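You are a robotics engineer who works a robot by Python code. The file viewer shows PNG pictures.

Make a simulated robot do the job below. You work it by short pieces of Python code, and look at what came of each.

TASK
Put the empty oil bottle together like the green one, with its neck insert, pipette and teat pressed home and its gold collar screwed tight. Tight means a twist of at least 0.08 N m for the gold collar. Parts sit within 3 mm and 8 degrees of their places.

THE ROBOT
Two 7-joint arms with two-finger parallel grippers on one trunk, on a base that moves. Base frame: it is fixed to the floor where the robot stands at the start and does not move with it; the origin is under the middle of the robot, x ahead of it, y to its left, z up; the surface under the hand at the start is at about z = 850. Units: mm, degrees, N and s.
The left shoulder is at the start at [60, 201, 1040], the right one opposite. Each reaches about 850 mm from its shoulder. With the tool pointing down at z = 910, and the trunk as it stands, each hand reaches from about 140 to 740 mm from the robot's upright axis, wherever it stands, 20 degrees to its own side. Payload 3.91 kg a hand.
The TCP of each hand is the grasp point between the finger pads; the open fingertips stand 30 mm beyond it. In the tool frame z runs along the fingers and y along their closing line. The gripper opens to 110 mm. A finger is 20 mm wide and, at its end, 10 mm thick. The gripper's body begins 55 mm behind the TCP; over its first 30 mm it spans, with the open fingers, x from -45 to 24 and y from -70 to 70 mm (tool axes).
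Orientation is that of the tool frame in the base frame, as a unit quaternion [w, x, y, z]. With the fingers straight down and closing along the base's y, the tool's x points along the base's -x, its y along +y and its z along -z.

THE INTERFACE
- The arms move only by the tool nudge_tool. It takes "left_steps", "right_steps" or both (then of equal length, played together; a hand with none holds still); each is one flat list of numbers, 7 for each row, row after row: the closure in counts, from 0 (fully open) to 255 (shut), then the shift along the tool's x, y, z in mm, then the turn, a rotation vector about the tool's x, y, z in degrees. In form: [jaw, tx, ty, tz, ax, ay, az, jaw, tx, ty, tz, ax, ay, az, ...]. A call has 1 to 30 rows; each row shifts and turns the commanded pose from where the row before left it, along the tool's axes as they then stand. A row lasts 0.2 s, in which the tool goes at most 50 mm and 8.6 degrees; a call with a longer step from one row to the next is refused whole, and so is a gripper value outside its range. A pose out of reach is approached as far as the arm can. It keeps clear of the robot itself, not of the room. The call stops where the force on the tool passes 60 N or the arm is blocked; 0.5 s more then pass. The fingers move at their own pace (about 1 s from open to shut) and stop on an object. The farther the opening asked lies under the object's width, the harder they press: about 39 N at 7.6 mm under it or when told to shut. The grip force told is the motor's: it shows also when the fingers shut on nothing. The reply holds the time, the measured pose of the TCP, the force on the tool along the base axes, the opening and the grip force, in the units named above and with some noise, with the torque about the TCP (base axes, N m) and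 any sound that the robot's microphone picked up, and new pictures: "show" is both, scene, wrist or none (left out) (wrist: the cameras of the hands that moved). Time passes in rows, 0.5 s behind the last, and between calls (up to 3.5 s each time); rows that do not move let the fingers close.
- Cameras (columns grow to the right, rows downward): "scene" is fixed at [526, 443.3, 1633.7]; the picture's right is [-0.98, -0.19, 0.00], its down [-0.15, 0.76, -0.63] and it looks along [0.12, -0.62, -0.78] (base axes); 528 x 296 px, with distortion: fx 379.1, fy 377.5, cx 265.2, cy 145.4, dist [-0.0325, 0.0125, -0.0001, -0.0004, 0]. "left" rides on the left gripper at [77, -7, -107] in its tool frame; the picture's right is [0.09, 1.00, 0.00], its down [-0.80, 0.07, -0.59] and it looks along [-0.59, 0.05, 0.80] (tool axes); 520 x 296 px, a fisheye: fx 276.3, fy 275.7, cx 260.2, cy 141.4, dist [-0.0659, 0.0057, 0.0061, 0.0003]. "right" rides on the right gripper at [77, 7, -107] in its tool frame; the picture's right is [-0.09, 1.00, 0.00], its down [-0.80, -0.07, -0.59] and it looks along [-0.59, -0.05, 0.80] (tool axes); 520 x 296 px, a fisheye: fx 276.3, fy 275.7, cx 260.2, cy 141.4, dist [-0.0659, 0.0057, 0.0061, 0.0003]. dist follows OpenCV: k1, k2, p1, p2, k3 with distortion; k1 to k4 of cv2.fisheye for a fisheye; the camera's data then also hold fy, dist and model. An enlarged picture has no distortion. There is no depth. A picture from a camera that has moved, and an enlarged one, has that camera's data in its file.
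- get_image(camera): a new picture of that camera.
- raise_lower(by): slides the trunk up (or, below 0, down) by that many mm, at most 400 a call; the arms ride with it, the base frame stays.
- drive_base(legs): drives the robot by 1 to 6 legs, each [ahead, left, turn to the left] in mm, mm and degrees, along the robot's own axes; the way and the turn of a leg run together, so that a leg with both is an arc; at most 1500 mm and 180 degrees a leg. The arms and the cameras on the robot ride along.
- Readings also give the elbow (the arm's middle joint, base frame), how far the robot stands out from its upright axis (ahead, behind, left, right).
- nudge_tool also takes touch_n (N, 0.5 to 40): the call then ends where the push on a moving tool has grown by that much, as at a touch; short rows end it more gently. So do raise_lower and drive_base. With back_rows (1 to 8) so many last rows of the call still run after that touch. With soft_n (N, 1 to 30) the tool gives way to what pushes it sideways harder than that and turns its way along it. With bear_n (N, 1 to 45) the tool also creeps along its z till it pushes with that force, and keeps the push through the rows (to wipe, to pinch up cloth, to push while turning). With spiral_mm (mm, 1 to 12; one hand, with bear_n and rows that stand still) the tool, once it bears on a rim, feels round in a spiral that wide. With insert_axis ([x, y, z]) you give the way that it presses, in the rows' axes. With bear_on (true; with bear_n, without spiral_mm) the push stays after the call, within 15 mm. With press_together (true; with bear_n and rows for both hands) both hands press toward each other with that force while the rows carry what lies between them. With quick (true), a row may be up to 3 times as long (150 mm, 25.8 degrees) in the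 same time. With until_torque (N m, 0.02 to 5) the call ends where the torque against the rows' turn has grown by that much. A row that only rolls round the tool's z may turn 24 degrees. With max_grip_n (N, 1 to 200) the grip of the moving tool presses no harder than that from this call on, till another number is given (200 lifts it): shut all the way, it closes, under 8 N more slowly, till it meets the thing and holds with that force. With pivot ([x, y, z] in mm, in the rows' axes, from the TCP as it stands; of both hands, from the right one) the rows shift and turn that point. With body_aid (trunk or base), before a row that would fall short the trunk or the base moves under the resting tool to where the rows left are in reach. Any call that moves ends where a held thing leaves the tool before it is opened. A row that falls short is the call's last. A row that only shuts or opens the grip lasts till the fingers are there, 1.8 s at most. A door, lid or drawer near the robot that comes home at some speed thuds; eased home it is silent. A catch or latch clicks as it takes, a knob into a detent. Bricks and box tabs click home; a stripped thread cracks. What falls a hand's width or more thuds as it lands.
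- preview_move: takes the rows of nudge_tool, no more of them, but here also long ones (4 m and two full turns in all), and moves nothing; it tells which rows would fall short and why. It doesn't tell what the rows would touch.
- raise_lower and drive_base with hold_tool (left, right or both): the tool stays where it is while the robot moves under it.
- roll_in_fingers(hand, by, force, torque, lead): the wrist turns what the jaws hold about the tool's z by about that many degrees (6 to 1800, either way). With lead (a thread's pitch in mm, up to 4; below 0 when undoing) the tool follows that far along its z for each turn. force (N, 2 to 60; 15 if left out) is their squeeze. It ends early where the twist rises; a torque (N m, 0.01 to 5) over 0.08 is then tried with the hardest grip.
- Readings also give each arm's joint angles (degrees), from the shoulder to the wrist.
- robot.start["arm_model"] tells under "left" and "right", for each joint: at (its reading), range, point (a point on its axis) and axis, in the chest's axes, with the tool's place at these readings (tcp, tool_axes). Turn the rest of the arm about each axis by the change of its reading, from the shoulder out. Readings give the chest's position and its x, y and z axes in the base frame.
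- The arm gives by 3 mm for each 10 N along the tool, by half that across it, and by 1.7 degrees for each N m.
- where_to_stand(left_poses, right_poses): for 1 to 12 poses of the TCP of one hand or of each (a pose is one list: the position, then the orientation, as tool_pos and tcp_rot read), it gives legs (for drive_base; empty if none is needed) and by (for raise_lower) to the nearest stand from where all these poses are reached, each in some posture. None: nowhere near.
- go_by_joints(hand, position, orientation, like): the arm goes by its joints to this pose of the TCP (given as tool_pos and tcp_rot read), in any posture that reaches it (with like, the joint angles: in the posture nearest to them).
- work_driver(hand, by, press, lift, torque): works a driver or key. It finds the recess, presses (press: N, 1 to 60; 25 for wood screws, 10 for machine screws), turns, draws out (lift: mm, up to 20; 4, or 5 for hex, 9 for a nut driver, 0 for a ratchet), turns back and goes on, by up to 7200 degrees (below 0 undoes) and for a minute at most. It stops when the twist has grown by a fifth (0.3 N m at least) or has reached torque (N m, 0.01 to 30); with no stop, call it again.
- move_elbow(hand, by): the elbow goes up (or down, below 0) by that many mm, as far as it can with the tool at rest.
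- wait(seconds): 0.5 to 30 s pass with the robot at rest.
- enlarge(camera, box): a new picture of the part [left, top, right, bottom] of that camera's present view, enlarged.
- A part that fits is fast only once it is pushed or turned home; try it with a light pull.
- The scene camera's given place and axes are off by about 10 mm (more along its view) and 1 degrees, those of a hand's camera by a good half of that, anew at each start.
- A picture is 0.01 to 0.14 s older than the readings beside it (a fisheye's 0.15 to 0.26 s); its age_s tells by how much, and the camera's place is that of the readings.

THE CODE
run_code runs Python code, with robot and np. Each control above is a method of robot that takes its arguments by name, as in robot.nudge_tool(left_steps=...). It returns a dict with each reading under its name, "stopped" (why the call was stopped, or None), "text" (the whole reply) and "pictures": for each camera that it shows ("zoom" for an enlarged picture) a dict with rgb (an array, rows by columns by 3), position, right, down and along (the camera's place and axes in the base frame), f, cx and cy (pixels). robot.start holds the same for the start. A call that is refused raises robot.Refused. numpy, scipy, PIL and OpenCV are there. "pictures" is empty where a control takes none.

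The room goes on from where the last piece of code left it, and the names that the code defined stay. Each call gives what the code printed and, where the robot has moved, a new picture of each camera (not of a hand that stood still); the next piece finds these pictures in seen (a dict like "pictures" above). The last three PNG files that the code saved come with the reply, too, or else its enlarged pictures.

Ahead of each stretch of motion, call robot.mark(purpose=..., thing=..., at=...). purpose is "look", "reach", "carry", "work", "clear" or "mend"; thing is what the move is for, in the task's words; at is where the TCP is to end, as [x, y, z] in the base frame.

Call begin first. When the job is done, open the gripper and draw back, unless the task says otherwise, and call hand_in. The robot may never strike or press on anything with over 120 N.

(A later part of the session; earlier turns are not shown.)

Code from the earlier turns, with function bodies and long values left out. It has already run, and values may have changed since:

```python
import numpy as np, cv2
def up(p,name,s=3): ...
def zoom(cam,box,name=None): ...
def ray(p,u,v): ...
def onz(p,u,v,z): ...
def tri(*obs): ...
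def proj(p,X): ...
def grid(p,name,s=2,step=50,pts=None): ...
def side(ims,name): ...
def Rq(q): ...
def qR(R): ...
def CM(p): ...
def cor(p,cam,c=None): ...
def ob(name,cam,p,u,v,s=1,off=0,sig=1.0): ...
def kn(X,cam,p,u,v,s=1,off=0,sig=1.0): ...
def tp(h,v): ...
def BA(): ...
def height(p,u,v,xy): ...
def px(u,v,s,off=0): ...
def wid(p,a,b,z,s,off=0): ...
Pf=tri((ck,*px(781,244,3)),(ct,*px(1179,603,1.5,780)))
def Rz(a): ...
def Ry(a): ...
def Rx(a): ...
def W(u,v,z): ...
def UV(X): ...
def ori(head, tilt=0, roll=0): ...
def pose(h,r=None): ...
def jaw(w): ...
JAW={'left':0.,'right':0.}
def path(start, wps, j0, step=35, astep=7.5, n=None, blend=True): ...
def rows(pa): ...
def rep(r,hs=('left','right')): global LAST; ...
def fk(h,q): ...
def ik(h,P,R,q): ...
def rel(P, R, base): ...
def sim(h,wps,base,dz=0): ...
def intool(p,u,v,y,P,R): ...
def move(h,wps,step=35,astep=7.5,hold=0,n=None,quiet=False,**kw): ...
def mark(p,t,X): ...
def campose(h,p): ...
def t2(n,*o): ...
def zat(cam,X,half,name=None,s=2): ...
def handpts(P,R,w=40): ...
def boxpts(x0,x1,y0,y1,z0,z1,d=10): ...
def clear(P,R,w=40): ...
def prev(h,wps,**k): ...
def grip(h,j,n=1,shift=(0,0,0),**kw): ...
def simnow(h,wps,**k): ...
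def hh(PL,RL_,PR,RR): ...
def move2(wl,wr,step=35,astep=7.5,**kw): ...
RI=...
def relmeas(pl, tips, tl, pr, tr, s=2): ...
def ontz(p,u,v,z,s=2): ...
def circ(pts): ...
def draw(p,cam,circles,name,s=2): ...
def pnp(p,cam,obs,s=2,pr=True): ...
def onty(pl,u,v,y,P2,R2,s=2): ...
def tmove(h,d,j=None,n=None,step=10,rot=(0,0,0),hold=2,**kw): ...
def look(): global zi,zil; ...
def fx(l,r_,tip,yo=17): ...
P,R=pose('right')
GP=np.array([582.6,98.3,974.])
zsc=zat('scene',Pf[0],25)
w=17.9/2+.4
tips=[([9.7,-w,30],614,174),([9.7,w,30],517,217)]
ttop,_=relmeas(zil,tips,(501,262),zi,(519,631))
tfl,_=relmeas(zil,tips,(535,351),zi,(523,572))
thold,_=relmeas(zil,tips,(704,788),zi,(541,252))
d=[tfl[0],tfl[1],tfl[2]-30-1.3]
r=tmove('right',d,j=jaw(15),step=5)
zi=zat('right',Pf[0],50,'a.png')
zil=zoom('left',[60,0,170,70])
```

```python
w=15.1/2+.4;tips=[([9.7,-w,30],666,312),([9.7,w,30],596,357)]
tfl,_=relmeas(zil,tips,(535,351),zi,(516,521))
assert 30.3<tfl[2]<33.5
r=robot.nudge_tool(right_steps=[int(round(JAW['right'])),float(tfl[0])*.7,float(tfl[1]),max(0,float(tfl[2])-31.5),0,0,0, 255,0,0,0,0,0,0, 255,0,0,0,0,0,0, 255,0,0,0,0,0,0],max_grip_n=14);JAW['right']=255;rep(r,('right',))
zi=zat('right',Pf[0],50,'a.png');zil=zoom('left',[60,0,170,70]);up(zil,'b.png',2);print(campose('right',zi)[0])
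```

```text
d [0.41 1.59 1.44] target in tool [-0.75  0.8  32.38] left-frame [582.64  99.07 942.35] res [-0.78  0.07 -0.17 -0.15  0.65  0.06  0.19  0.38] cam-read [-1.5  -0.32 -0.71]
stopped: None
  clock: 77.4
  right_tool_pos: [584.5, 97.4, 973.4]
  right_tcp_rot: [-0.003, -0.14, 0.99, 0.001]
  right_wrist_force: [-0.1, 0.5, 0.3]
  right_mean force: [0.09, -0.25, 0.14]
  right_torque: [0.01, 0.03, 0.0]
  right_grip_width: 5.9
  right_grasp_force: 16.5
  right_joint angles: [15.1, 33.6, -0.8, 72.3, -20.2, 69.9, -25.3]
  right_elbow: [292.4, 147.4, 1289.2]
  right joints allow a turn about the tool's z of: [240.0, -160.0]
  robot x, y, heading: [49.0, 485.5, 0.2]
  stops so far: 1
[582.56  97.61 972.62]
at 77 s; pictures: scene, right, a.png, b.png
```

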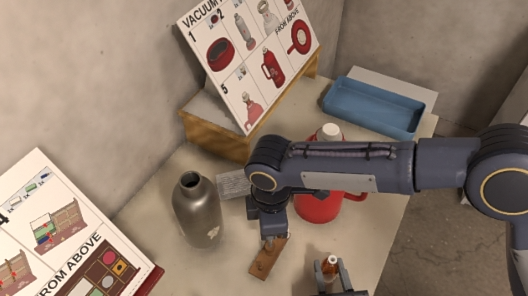

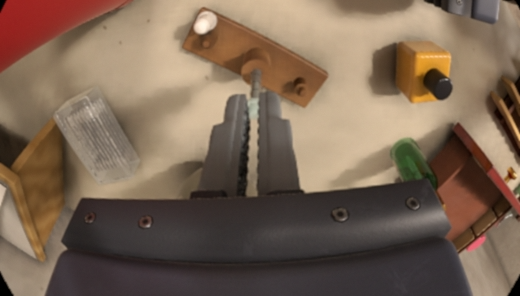

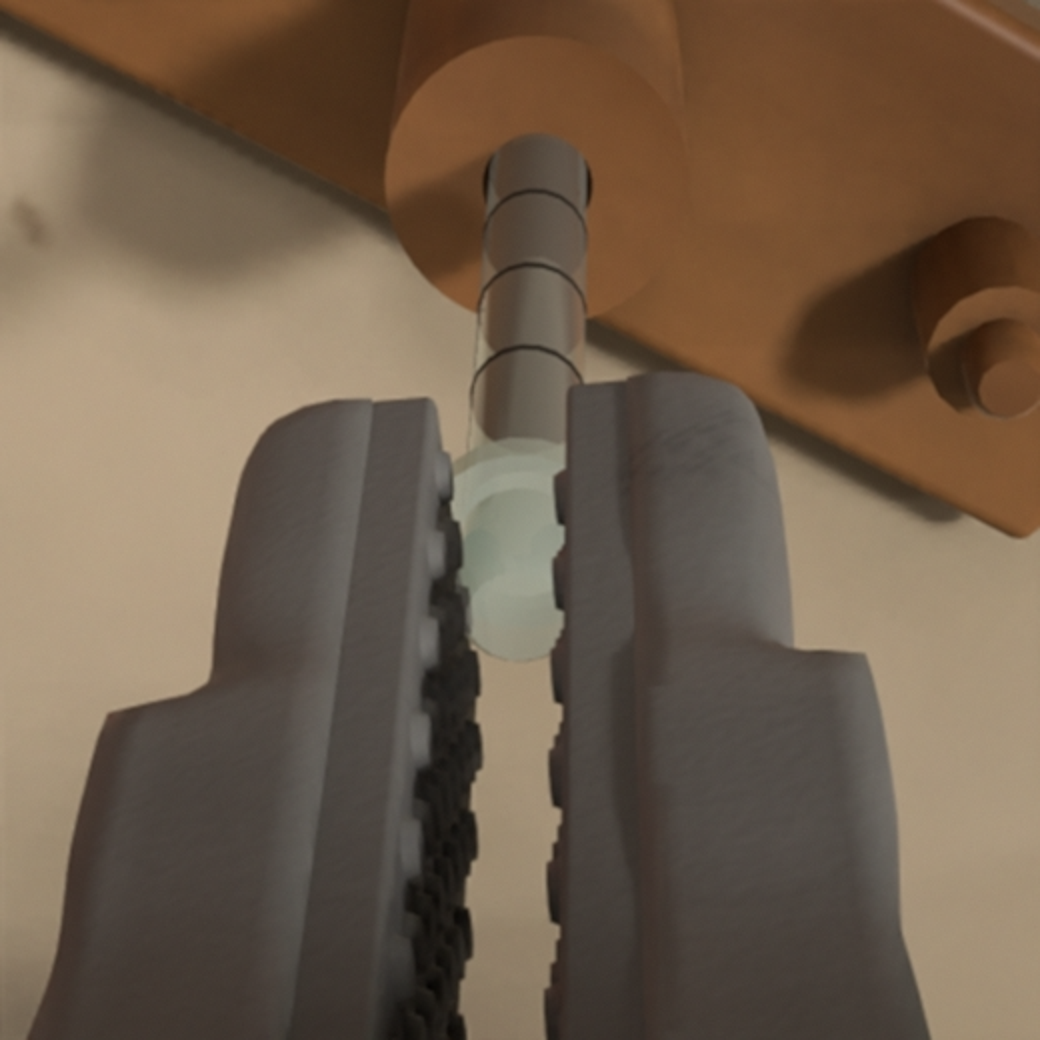

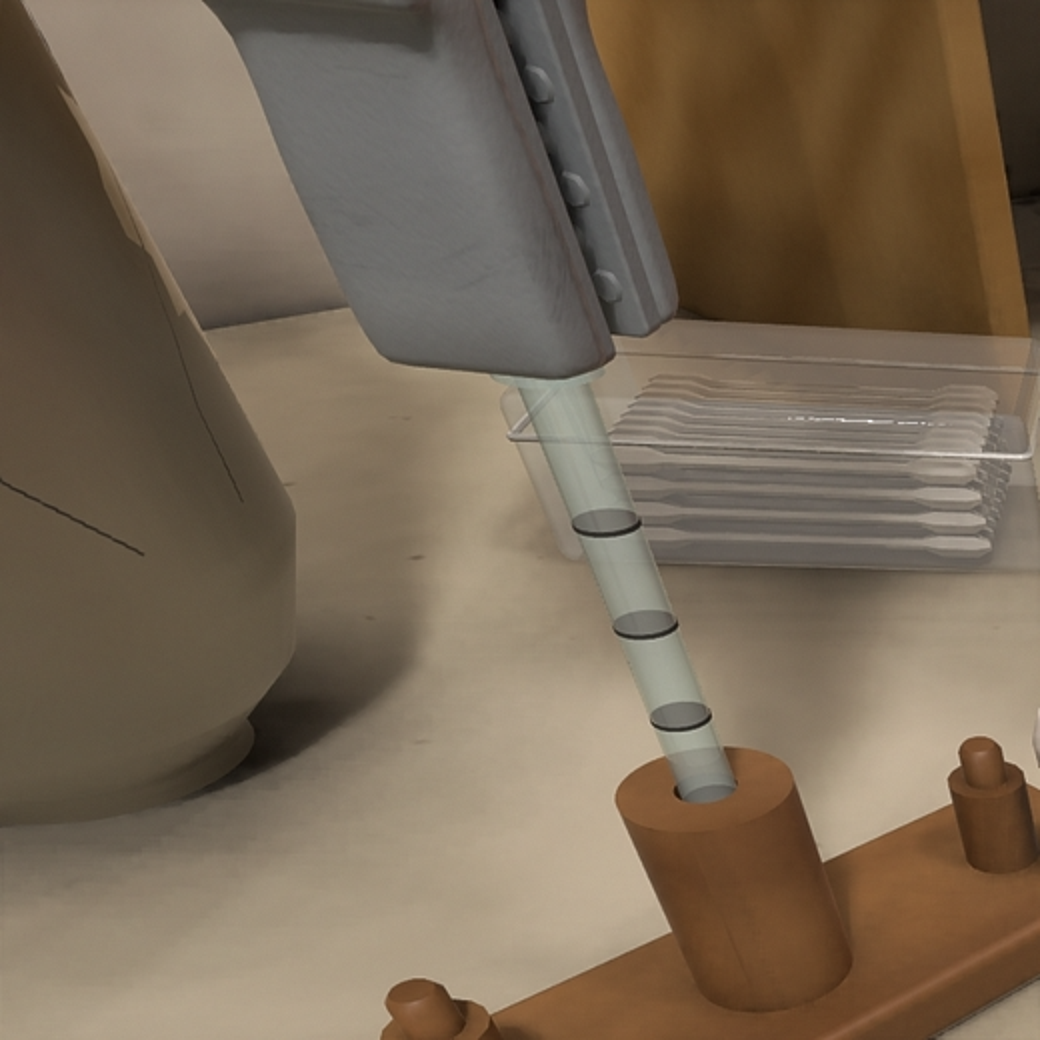

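```python
P,R=pose('right');OVER=np.array([456.0,130.5,0])
mark('carry','pipette',OVER+[0,0,976])
r=move('right',[(P+[0,0,44],R)],step=11)
if not r['stopped'] and r['right_grip_width']>4:
    r=move('right',[(P+[-25,6,92],R),(OVER+[25,-5,1076],R),(OVER+[0,0,1071],R)],step=24,hold=3)
    zi=zoom('right',[215,0,315,100]);up(zi,'a.png',2);zil=zoom('left',[205,0,335,80]);up(zil,'b.png',2);print(campose('right',zi)[0])
    zsc=zoom('scene',[230,200,360,296]);up(zsc,'c.png',2)
```

```text
stopped: None
  clock: 78.8
  right_tool_pos: [584.7, 97.7, 1018.3]
  right_tcp_rot: [-0.003, -0.14, 0.99, 0.001]
  right_wrist_force: [-0.7, 0.2, 0.0]
  right_torque: [-0.01, 0.0, -0.02]
  right_grip_width: 5.9
  right_grasp_force: 16.0
  right_joint angles: [13.6, 31.4, -0.4, 67.9, -19.8, 76.7, -26.0]
  right_elbow: [285.5, 150.3, 1297.0]
  right joints allow a turn about the tool's z of: [240.0, -160.0]
  robot x, y, heading: [49.0, 485.5, 0.2]
  stops so far: 1
  uv [ 521.14  282.55 1018.3 ] err [0.2 0.3 0.9] ang [0. 0. 0.]
stopped: None
  clock: 80.8
  right_tool_pos: [456.3, 127.7, 1070.2]
  right_tcp_rot: [-0.002, -0.14, 0.99, 0.001]
  right_wrist_force: [0.2, -0.5, -0.9]
  right_mean force: [-0.15, 0.14, 0.19]
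  right_torque: [0.0, 0.01, 0.01]
  right_grip_width: 5.9
  right_grasp_force: 16.3
  right_joint angles: [11.1, 7.3, -0.4, 93.8, -20.2, 75.8, -22.8]
  right_elbow: [150.9, 167.0, 1351.2]
  right joints allow a turn about the tool's z of: [190.0, -150.0]
  robot x, y, heading: [49.0, 485.5, 0.2]
  stops so far: 1
  uv [ 389.96  269.16 1070.2 ] err [ 0.3 -2.8 -0.8] ang [ 0.02 -0.11 -0.  ]
[ 455.77  128.02 1069.95]
at 81 s; pictures: scene, right, a.png, b.png, c.png
```

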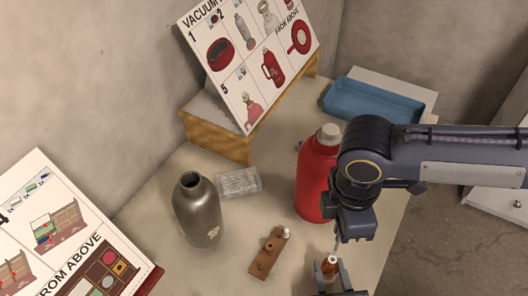

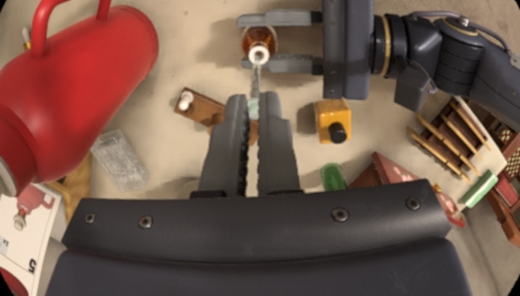

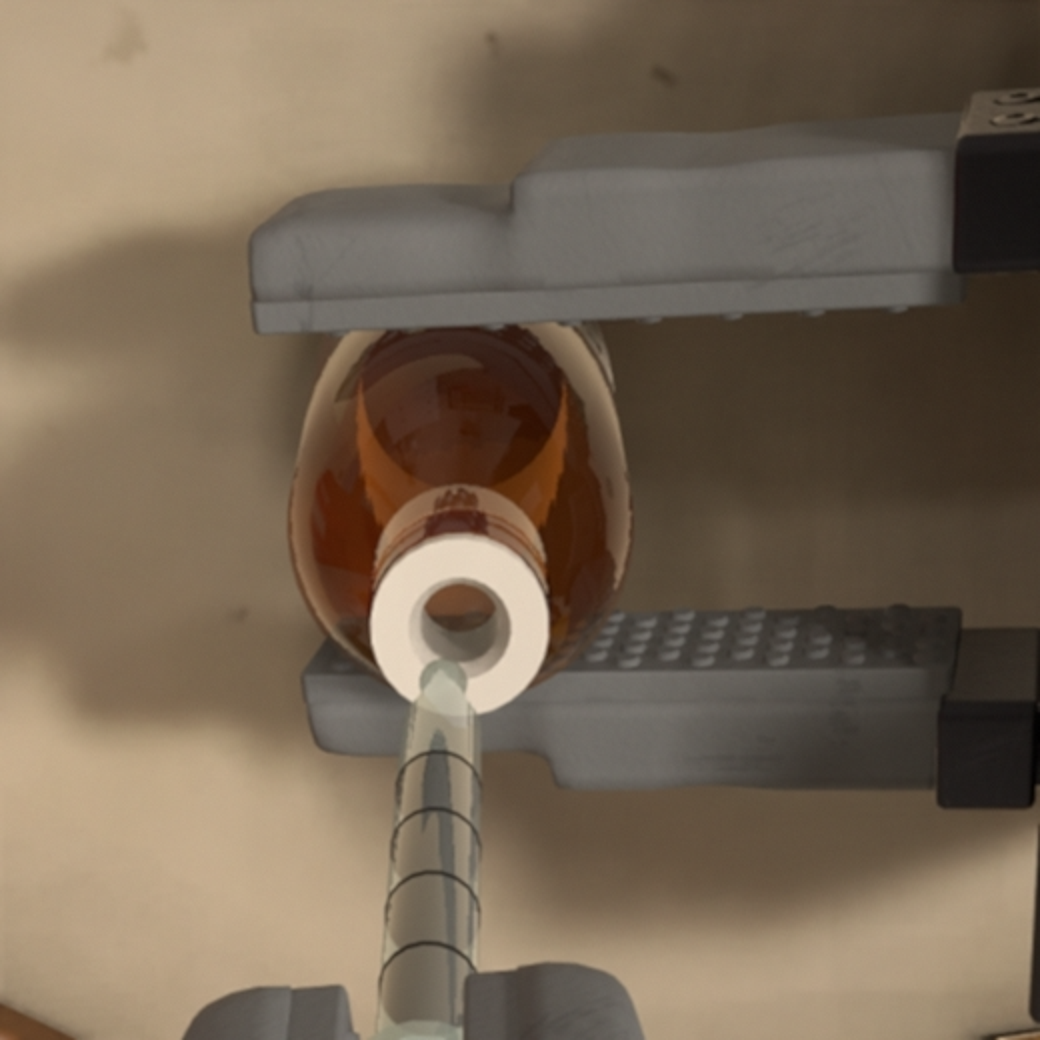

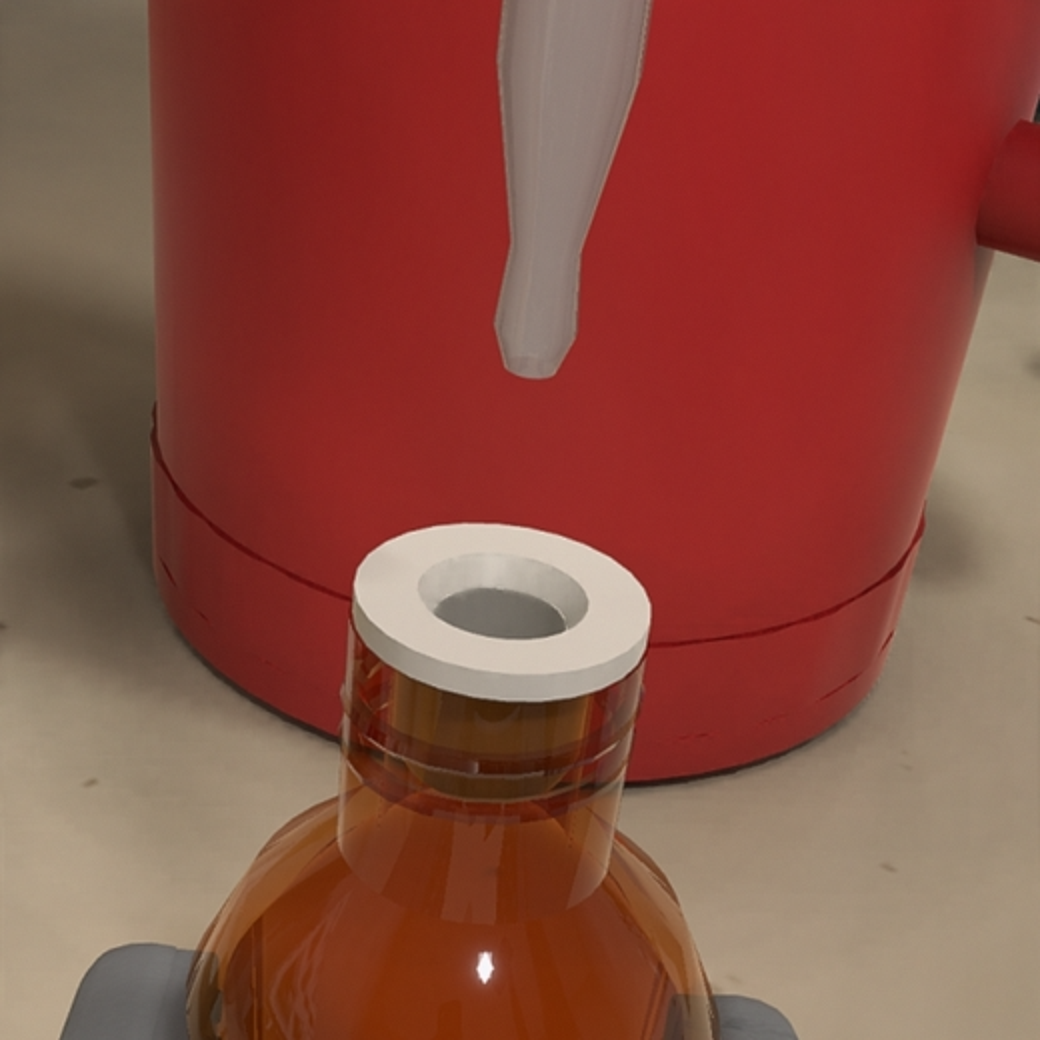

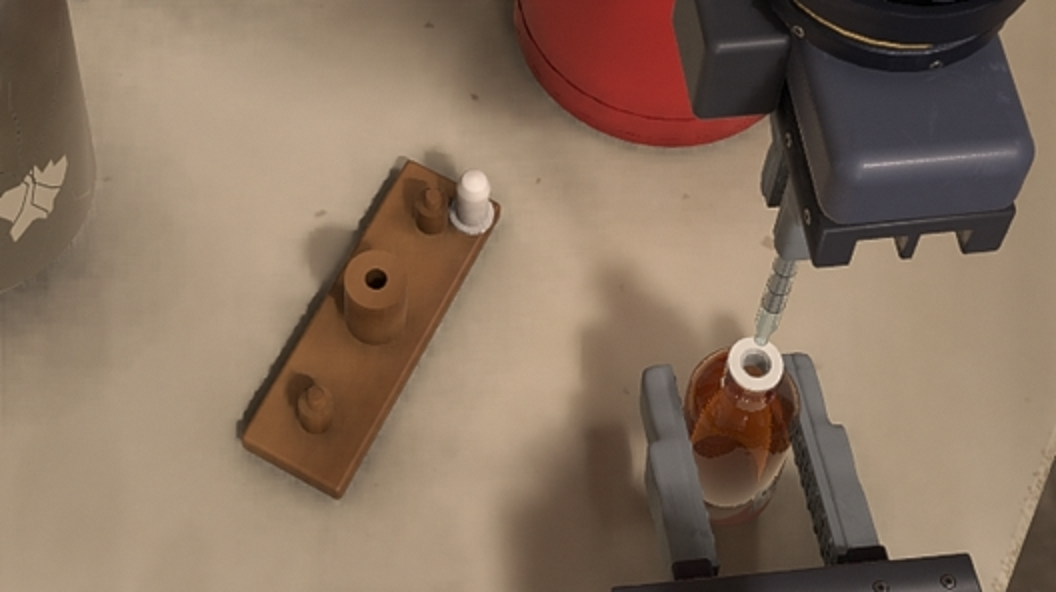

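```python
def st2(l,r_):
    P2,R2=campose('right',zi);X,e=tri((cor(zil,'left'),*px(*l,2)),(cor(zi,'right'),*px(*r_,2)));print(X,e,'tool',R2.T@(X-P2));return R2.T@(X-P2)
hole=st2((502,597),(460,626));ball=st2((537,326),(443,682))
print('offset',hole-ball)
HL=onz(cor(zil,'left'),*px(502,597,2),941.3);print(HL)
d=hole-ball
assert np.hypot(d[0],d[1])<4
r=robot.nudge_tool(right_steps=[255,float(d[0]),float(d[1]),5,0,0,0]+[255,0,0,5,0,0,0]*3+[255,0,0,0,0,0,0]*2,touch_n=3);rep(r,('right',))
zi=zoom('right',[215,0,315,100]);up(zi,'a.png',2);zil=zoom('left',[205,0,335,80]);up(zil,'b.png',2);print(campose('right',zi)[0])
```

```text
[456.93 130.29 943.57] [0.16, 0.16] tool [ -1.81   1.76 126.38]
[457.28 128.85 957.98] [0.02, 0.02] tool [ -1.74   0.29 111.97]
offset [-0.07  1.47 14.41]
[458.07 125.96 941.3 ]
stopped: None
  clock: 82.3
  right_tool_pos: [454.8, 131.8, 1049.8]
  right_tcp_rot: [-0.002, -0.14, 0.99, 0.0]
  right_wrist_force: [-0.7, -1.4, -0.2]
  right_mean force: [0.64, -0.53, -0.27]
  right_torque: [0.02, 0.01, 0.02]
  right_grip_width: 5.9
  right_grasp_force: 16.2
  right_joint angles: [11.3, 7.8, -0.6, 96.8, -20.6, 72.2, -22.0]
  right_elbow: [156.6, 163.9, 1350.8]
  right joints allow a turn about the tool's z of: [200.0, -150.0]
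  robot x, y, heading: [49.0, 485.5, 0.2]
  stops so far: 1
[ 455.65  132.39 1048.27]
at 82 s; pictures: scene, right, a.png, b.png
```

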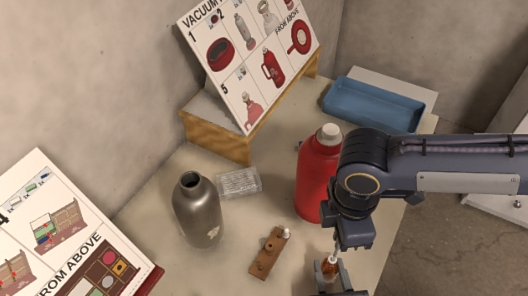

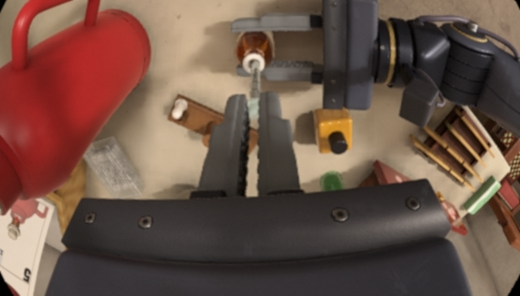

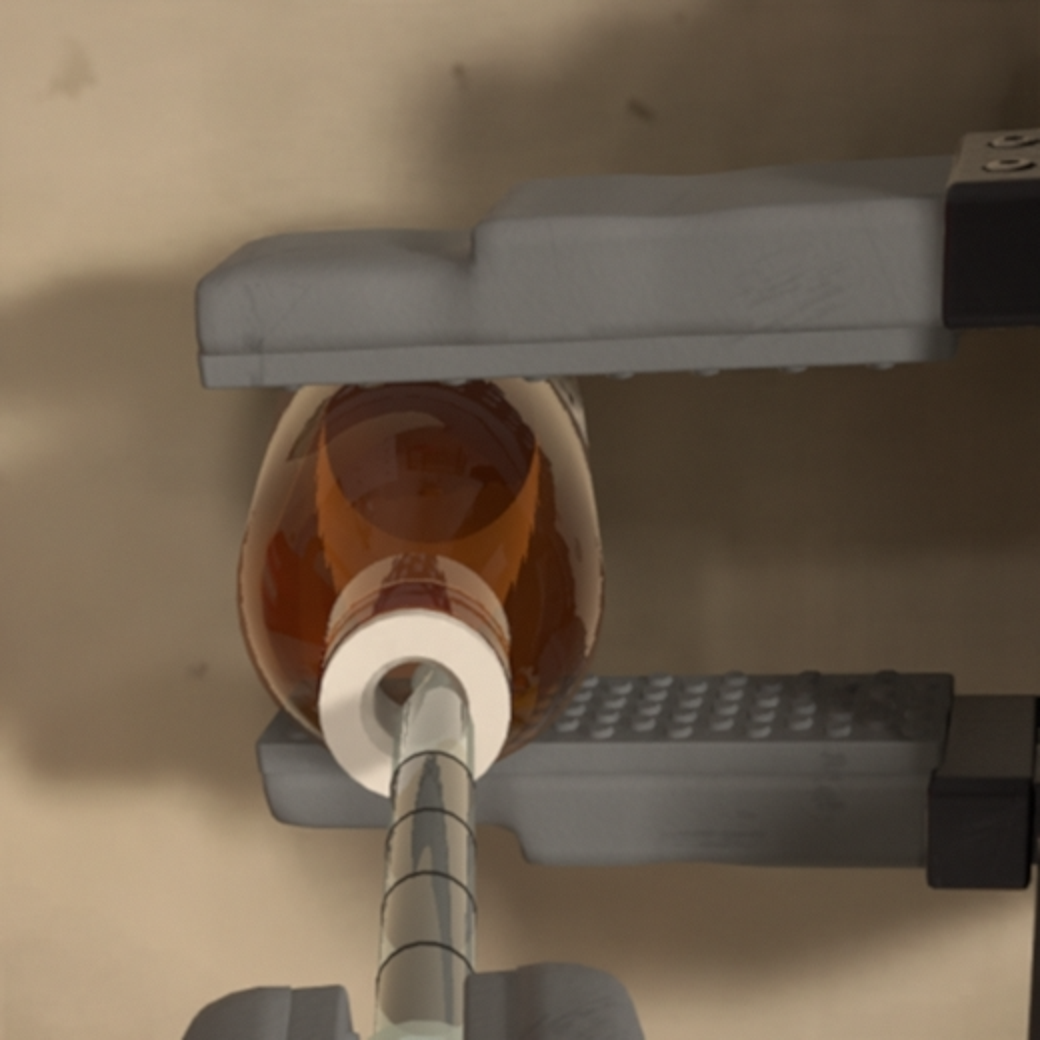

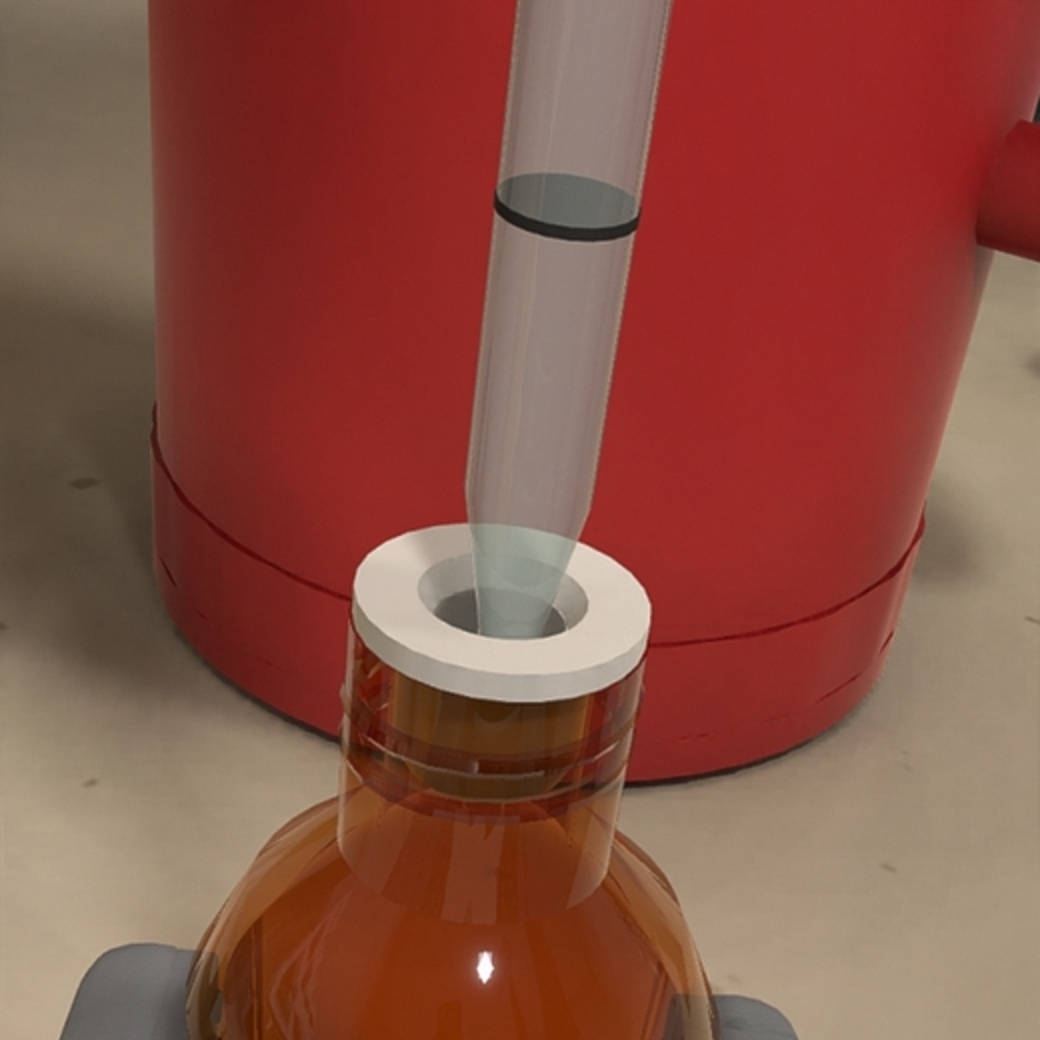

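```python
hole=st2((502,597),(415,707));mk=st2((568,207),(433,793))
r=robot.nudge_tool(right_steps=[255,-1.1,-2.2,2,0,0,0,255,0,0,5,0,0,0]+[255,-0.1,0,5,0,0,0]*10+[255,0,0,0,0,0,0]*2,touch_n=4);rep(r,('right',))
look()
```

```text
[457.06 130.86 943.91] [0.1, 0.1] tool [ -0.95  -2.04 104.36]
[455.85 132.52 965.12] [0.25, 0.25] tool [-0.24 -0.07 83.16]
stopped: None
  clock: 85.3
  right_tool_pos: [456.3, 131.5, 992.4]
  right_tcp_rot: [-0.001, -0.141, 0.99, 0.002]
  right_wrist_force: [0.7, 0.2, 0.5]
  right_mean force: [0.58, -0.6, 0.31]
  right_torque: [-0.01, -0.01, -0.01]
  right_grip_width: 5.9
  right_grasp_force: 16.8
  right_joint angles: [13.3, 11.8, -2.2, 102.4, -21.5, 62.1, -21.7]
  right_elbow: [180.0, 158.8, 1345.2]
  right joints allow a turn about the tool's z of: [200.0, -150.0]
  robot x, y, heading: [49.0, 485.5, 0.2]
  stops so far: 1
campose [455.81 131.62 992.52]
at 85 s; pictures: scene, right, a.png, b.png
```

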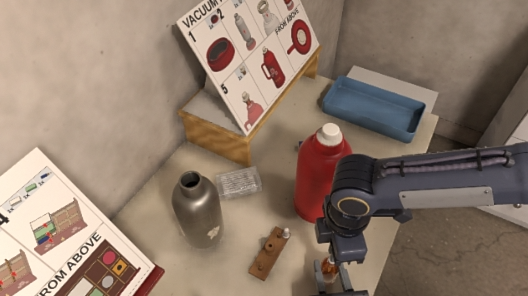

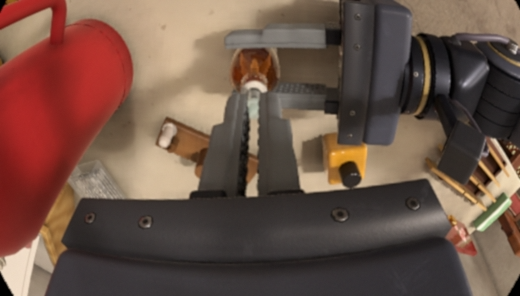

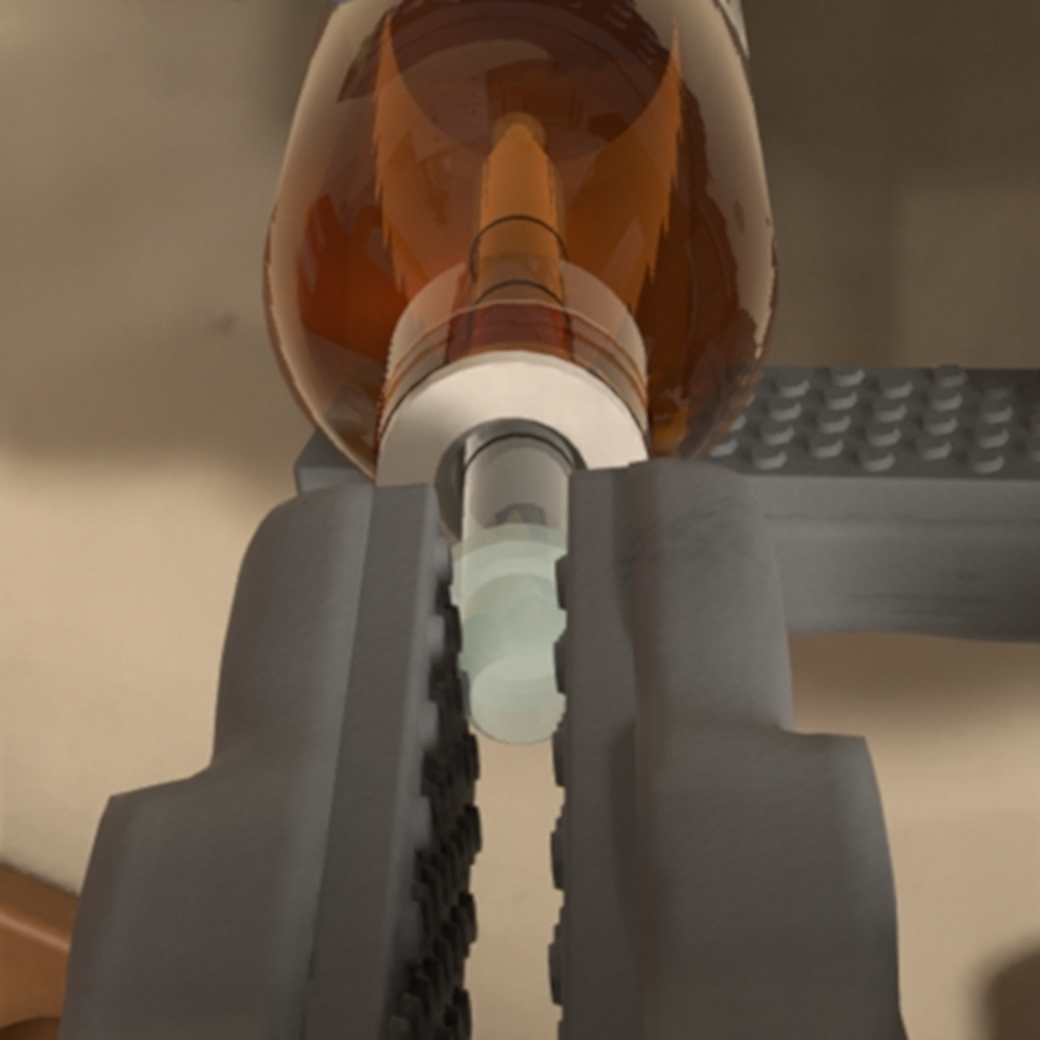

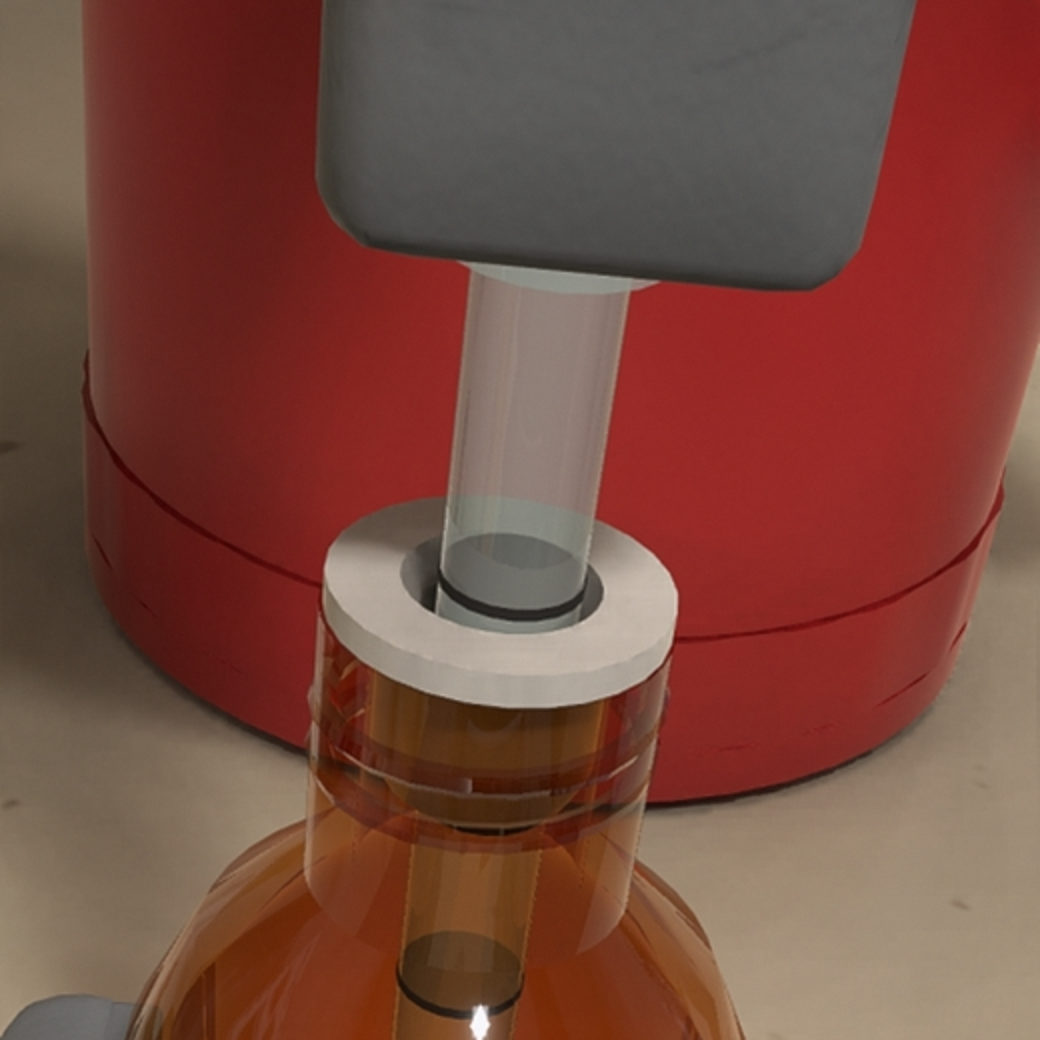

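```python
mark('work','pipette',OVER+[0,0,976])
r=robot.nudge_tool(right_steps=[255,-0.15,-0.2,3,0,0,0]*3+[255,0,0,1,0,0,0]*19,touch_n=20);rep(r)
look()
```

```text
stopped: stopped in row 20 (right hand): the force on the tool changed by as much as was asked; the commanded pose now lies on the row's line, as far along as the tool got
  clock: 89.9
  left_tool_pos: [453.7, 139.9, 896.2]
  left_tcp_rot: [0.38, 0.621, -0.47, 0.5]
  left_wrist_force: [0.5, -0.7, -0.8]
  left_torque: [-0.08, -0.01, -0.01]
  left_grip_width: 35.6
  left_grasp_force: 38.9
  left_joint angles: [-37.7, 76.5, 11.7, 88.0, 147.8, 39.4, -7.7]
  left_elbow: [372.1, 528.3, 1184.0]
  right_tool_pos: [458.6, 130.8, 976.0]
  right_tcp_rot: [0.0, -0.14, 0.99, 0.001]
  right_wrist_force: [-0.7, -0.5, 0.5]
  right_torque: [-0.01, 0.05, 0.02]
  right_grip_width: 5.9
  right_grasp_force: 16.5
  right_joint angles: [13.9, 13.4, -2.7, 103.5, -21.8, 58.9, -21.7]
  right_elbow: [188.3, 156.9, 1345.1]
  right joints allow a turn about the tool's z of: [200.0, -160.0]
  robot x, y, heading: [49.0, 485.5, 0.2]
  stops so far: 1
  stopped in row 20 (right hand): the force on the tool changed by as much as was asked; the commanded pose now lies on the row's line, as far along as the tool got
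campose [457.52 129.9  975.15]
at 90 s; pictures: scene, right, a.png, b.png
```

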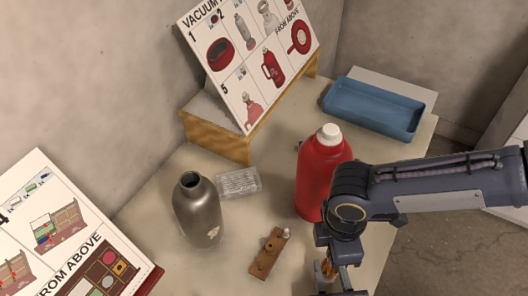

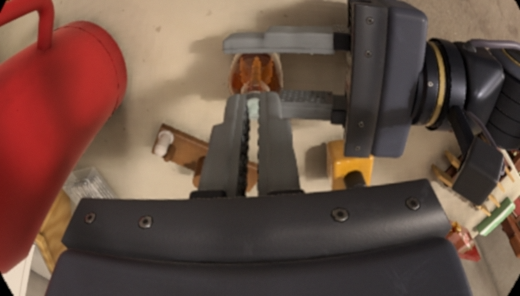

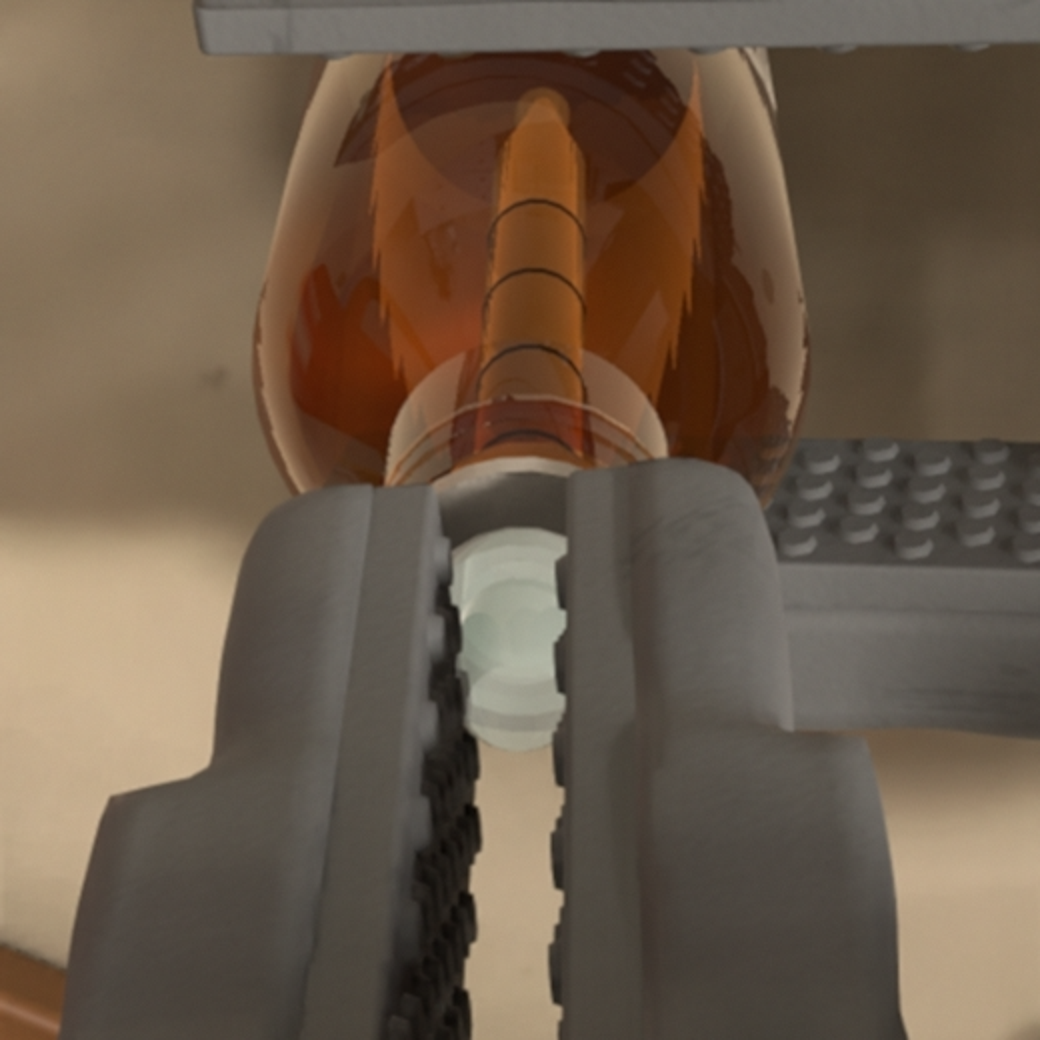

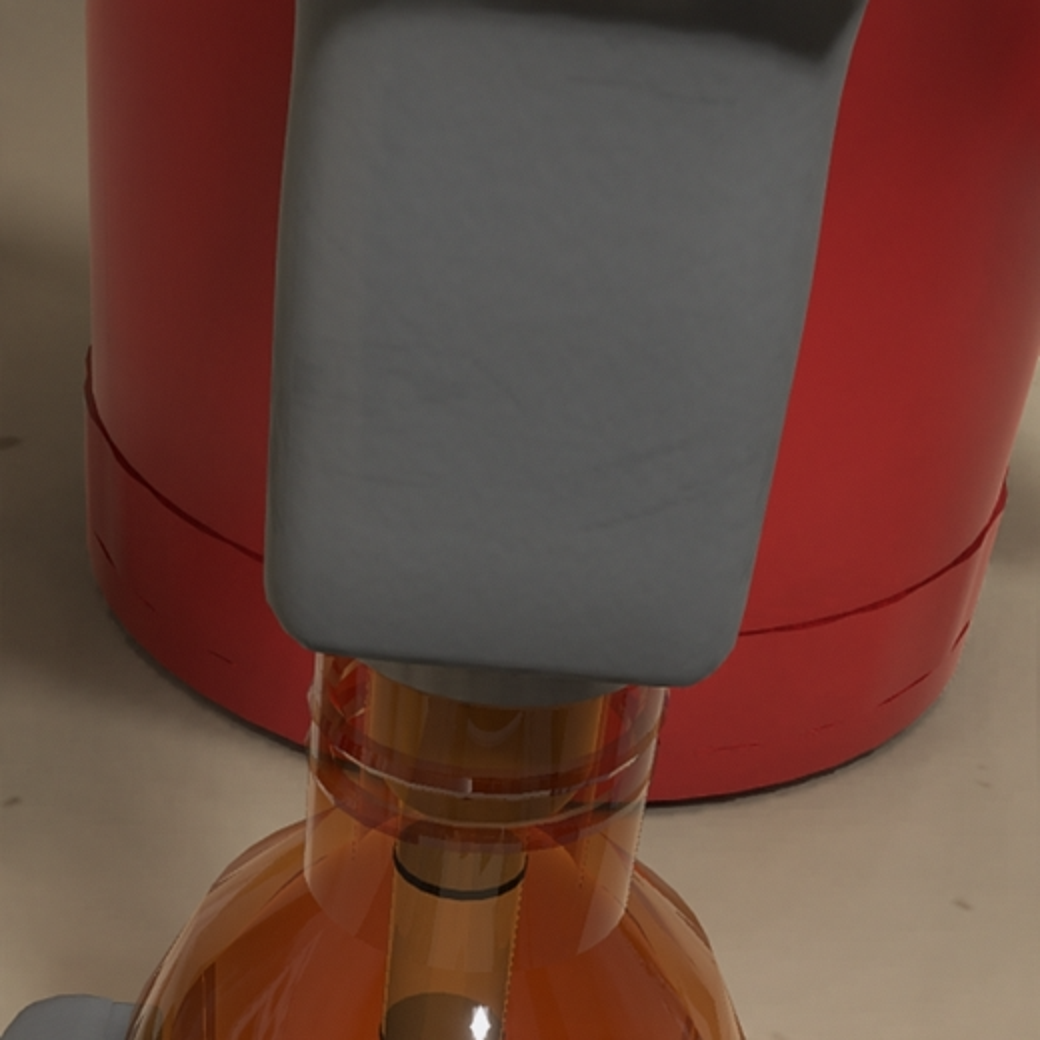

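```python
r=robot.nudge_tool(right_steps=[255,0,0,-0.5,0,0,0]*6+[255,0,0,0,0,0,0]*2,touch_n=2.5);rep(r)
look()
```

```text
stopped: None
  clock: 91.7
  left_tool_pos: [453.5, 139.7, 896.3]
  left_tcp_rot: [0.379, 0.621, -0.471, 0.499]
  left_wrist_force: [-0.4, -1.3, 0.3]
  left_mean force: [-0.69, -0.54, 0.15]
  left_torque: [0.03, -0.08, 0.03]
  left_grip_width: 35.6
  left_grasp_force: 39.0
  left_joint angles: [-37.8, 76.5, 11.6, 88.0, 147.8, 39.3, -7.7]
  left_elbow: [372.9, 527.9, 1182.1]
  right_tool_pos: [457.1, 129.1, 978.6]
  right_tcp_rot: [0.001, -0.14, 0.99, 0.001]
  right_wrist_force: [1.9, 1.0, -0.9]
  right_mean force: [0.7, 0.62, 0.06]
  right_torque: [0.02, -0.05, 0.0]
  right_grip_width: 5.9
  right_grasp_force: 16.0
  right_joint angles: [13.9, 12.9, -2.6, 103.5, -21.6, 59.3, -22.0]
  right_elbow: [184.8, 156.9, 1345.6]
  right joints allow a turn about the tool's z of: [200.0, -160.0]
  robot x, y, heading: [49.0, 485.5, 0.2]
  stops so far: 1
campose [455.36 128.6  977.64]
at 92 s; pictures: scene, right, a.png, b.png
```

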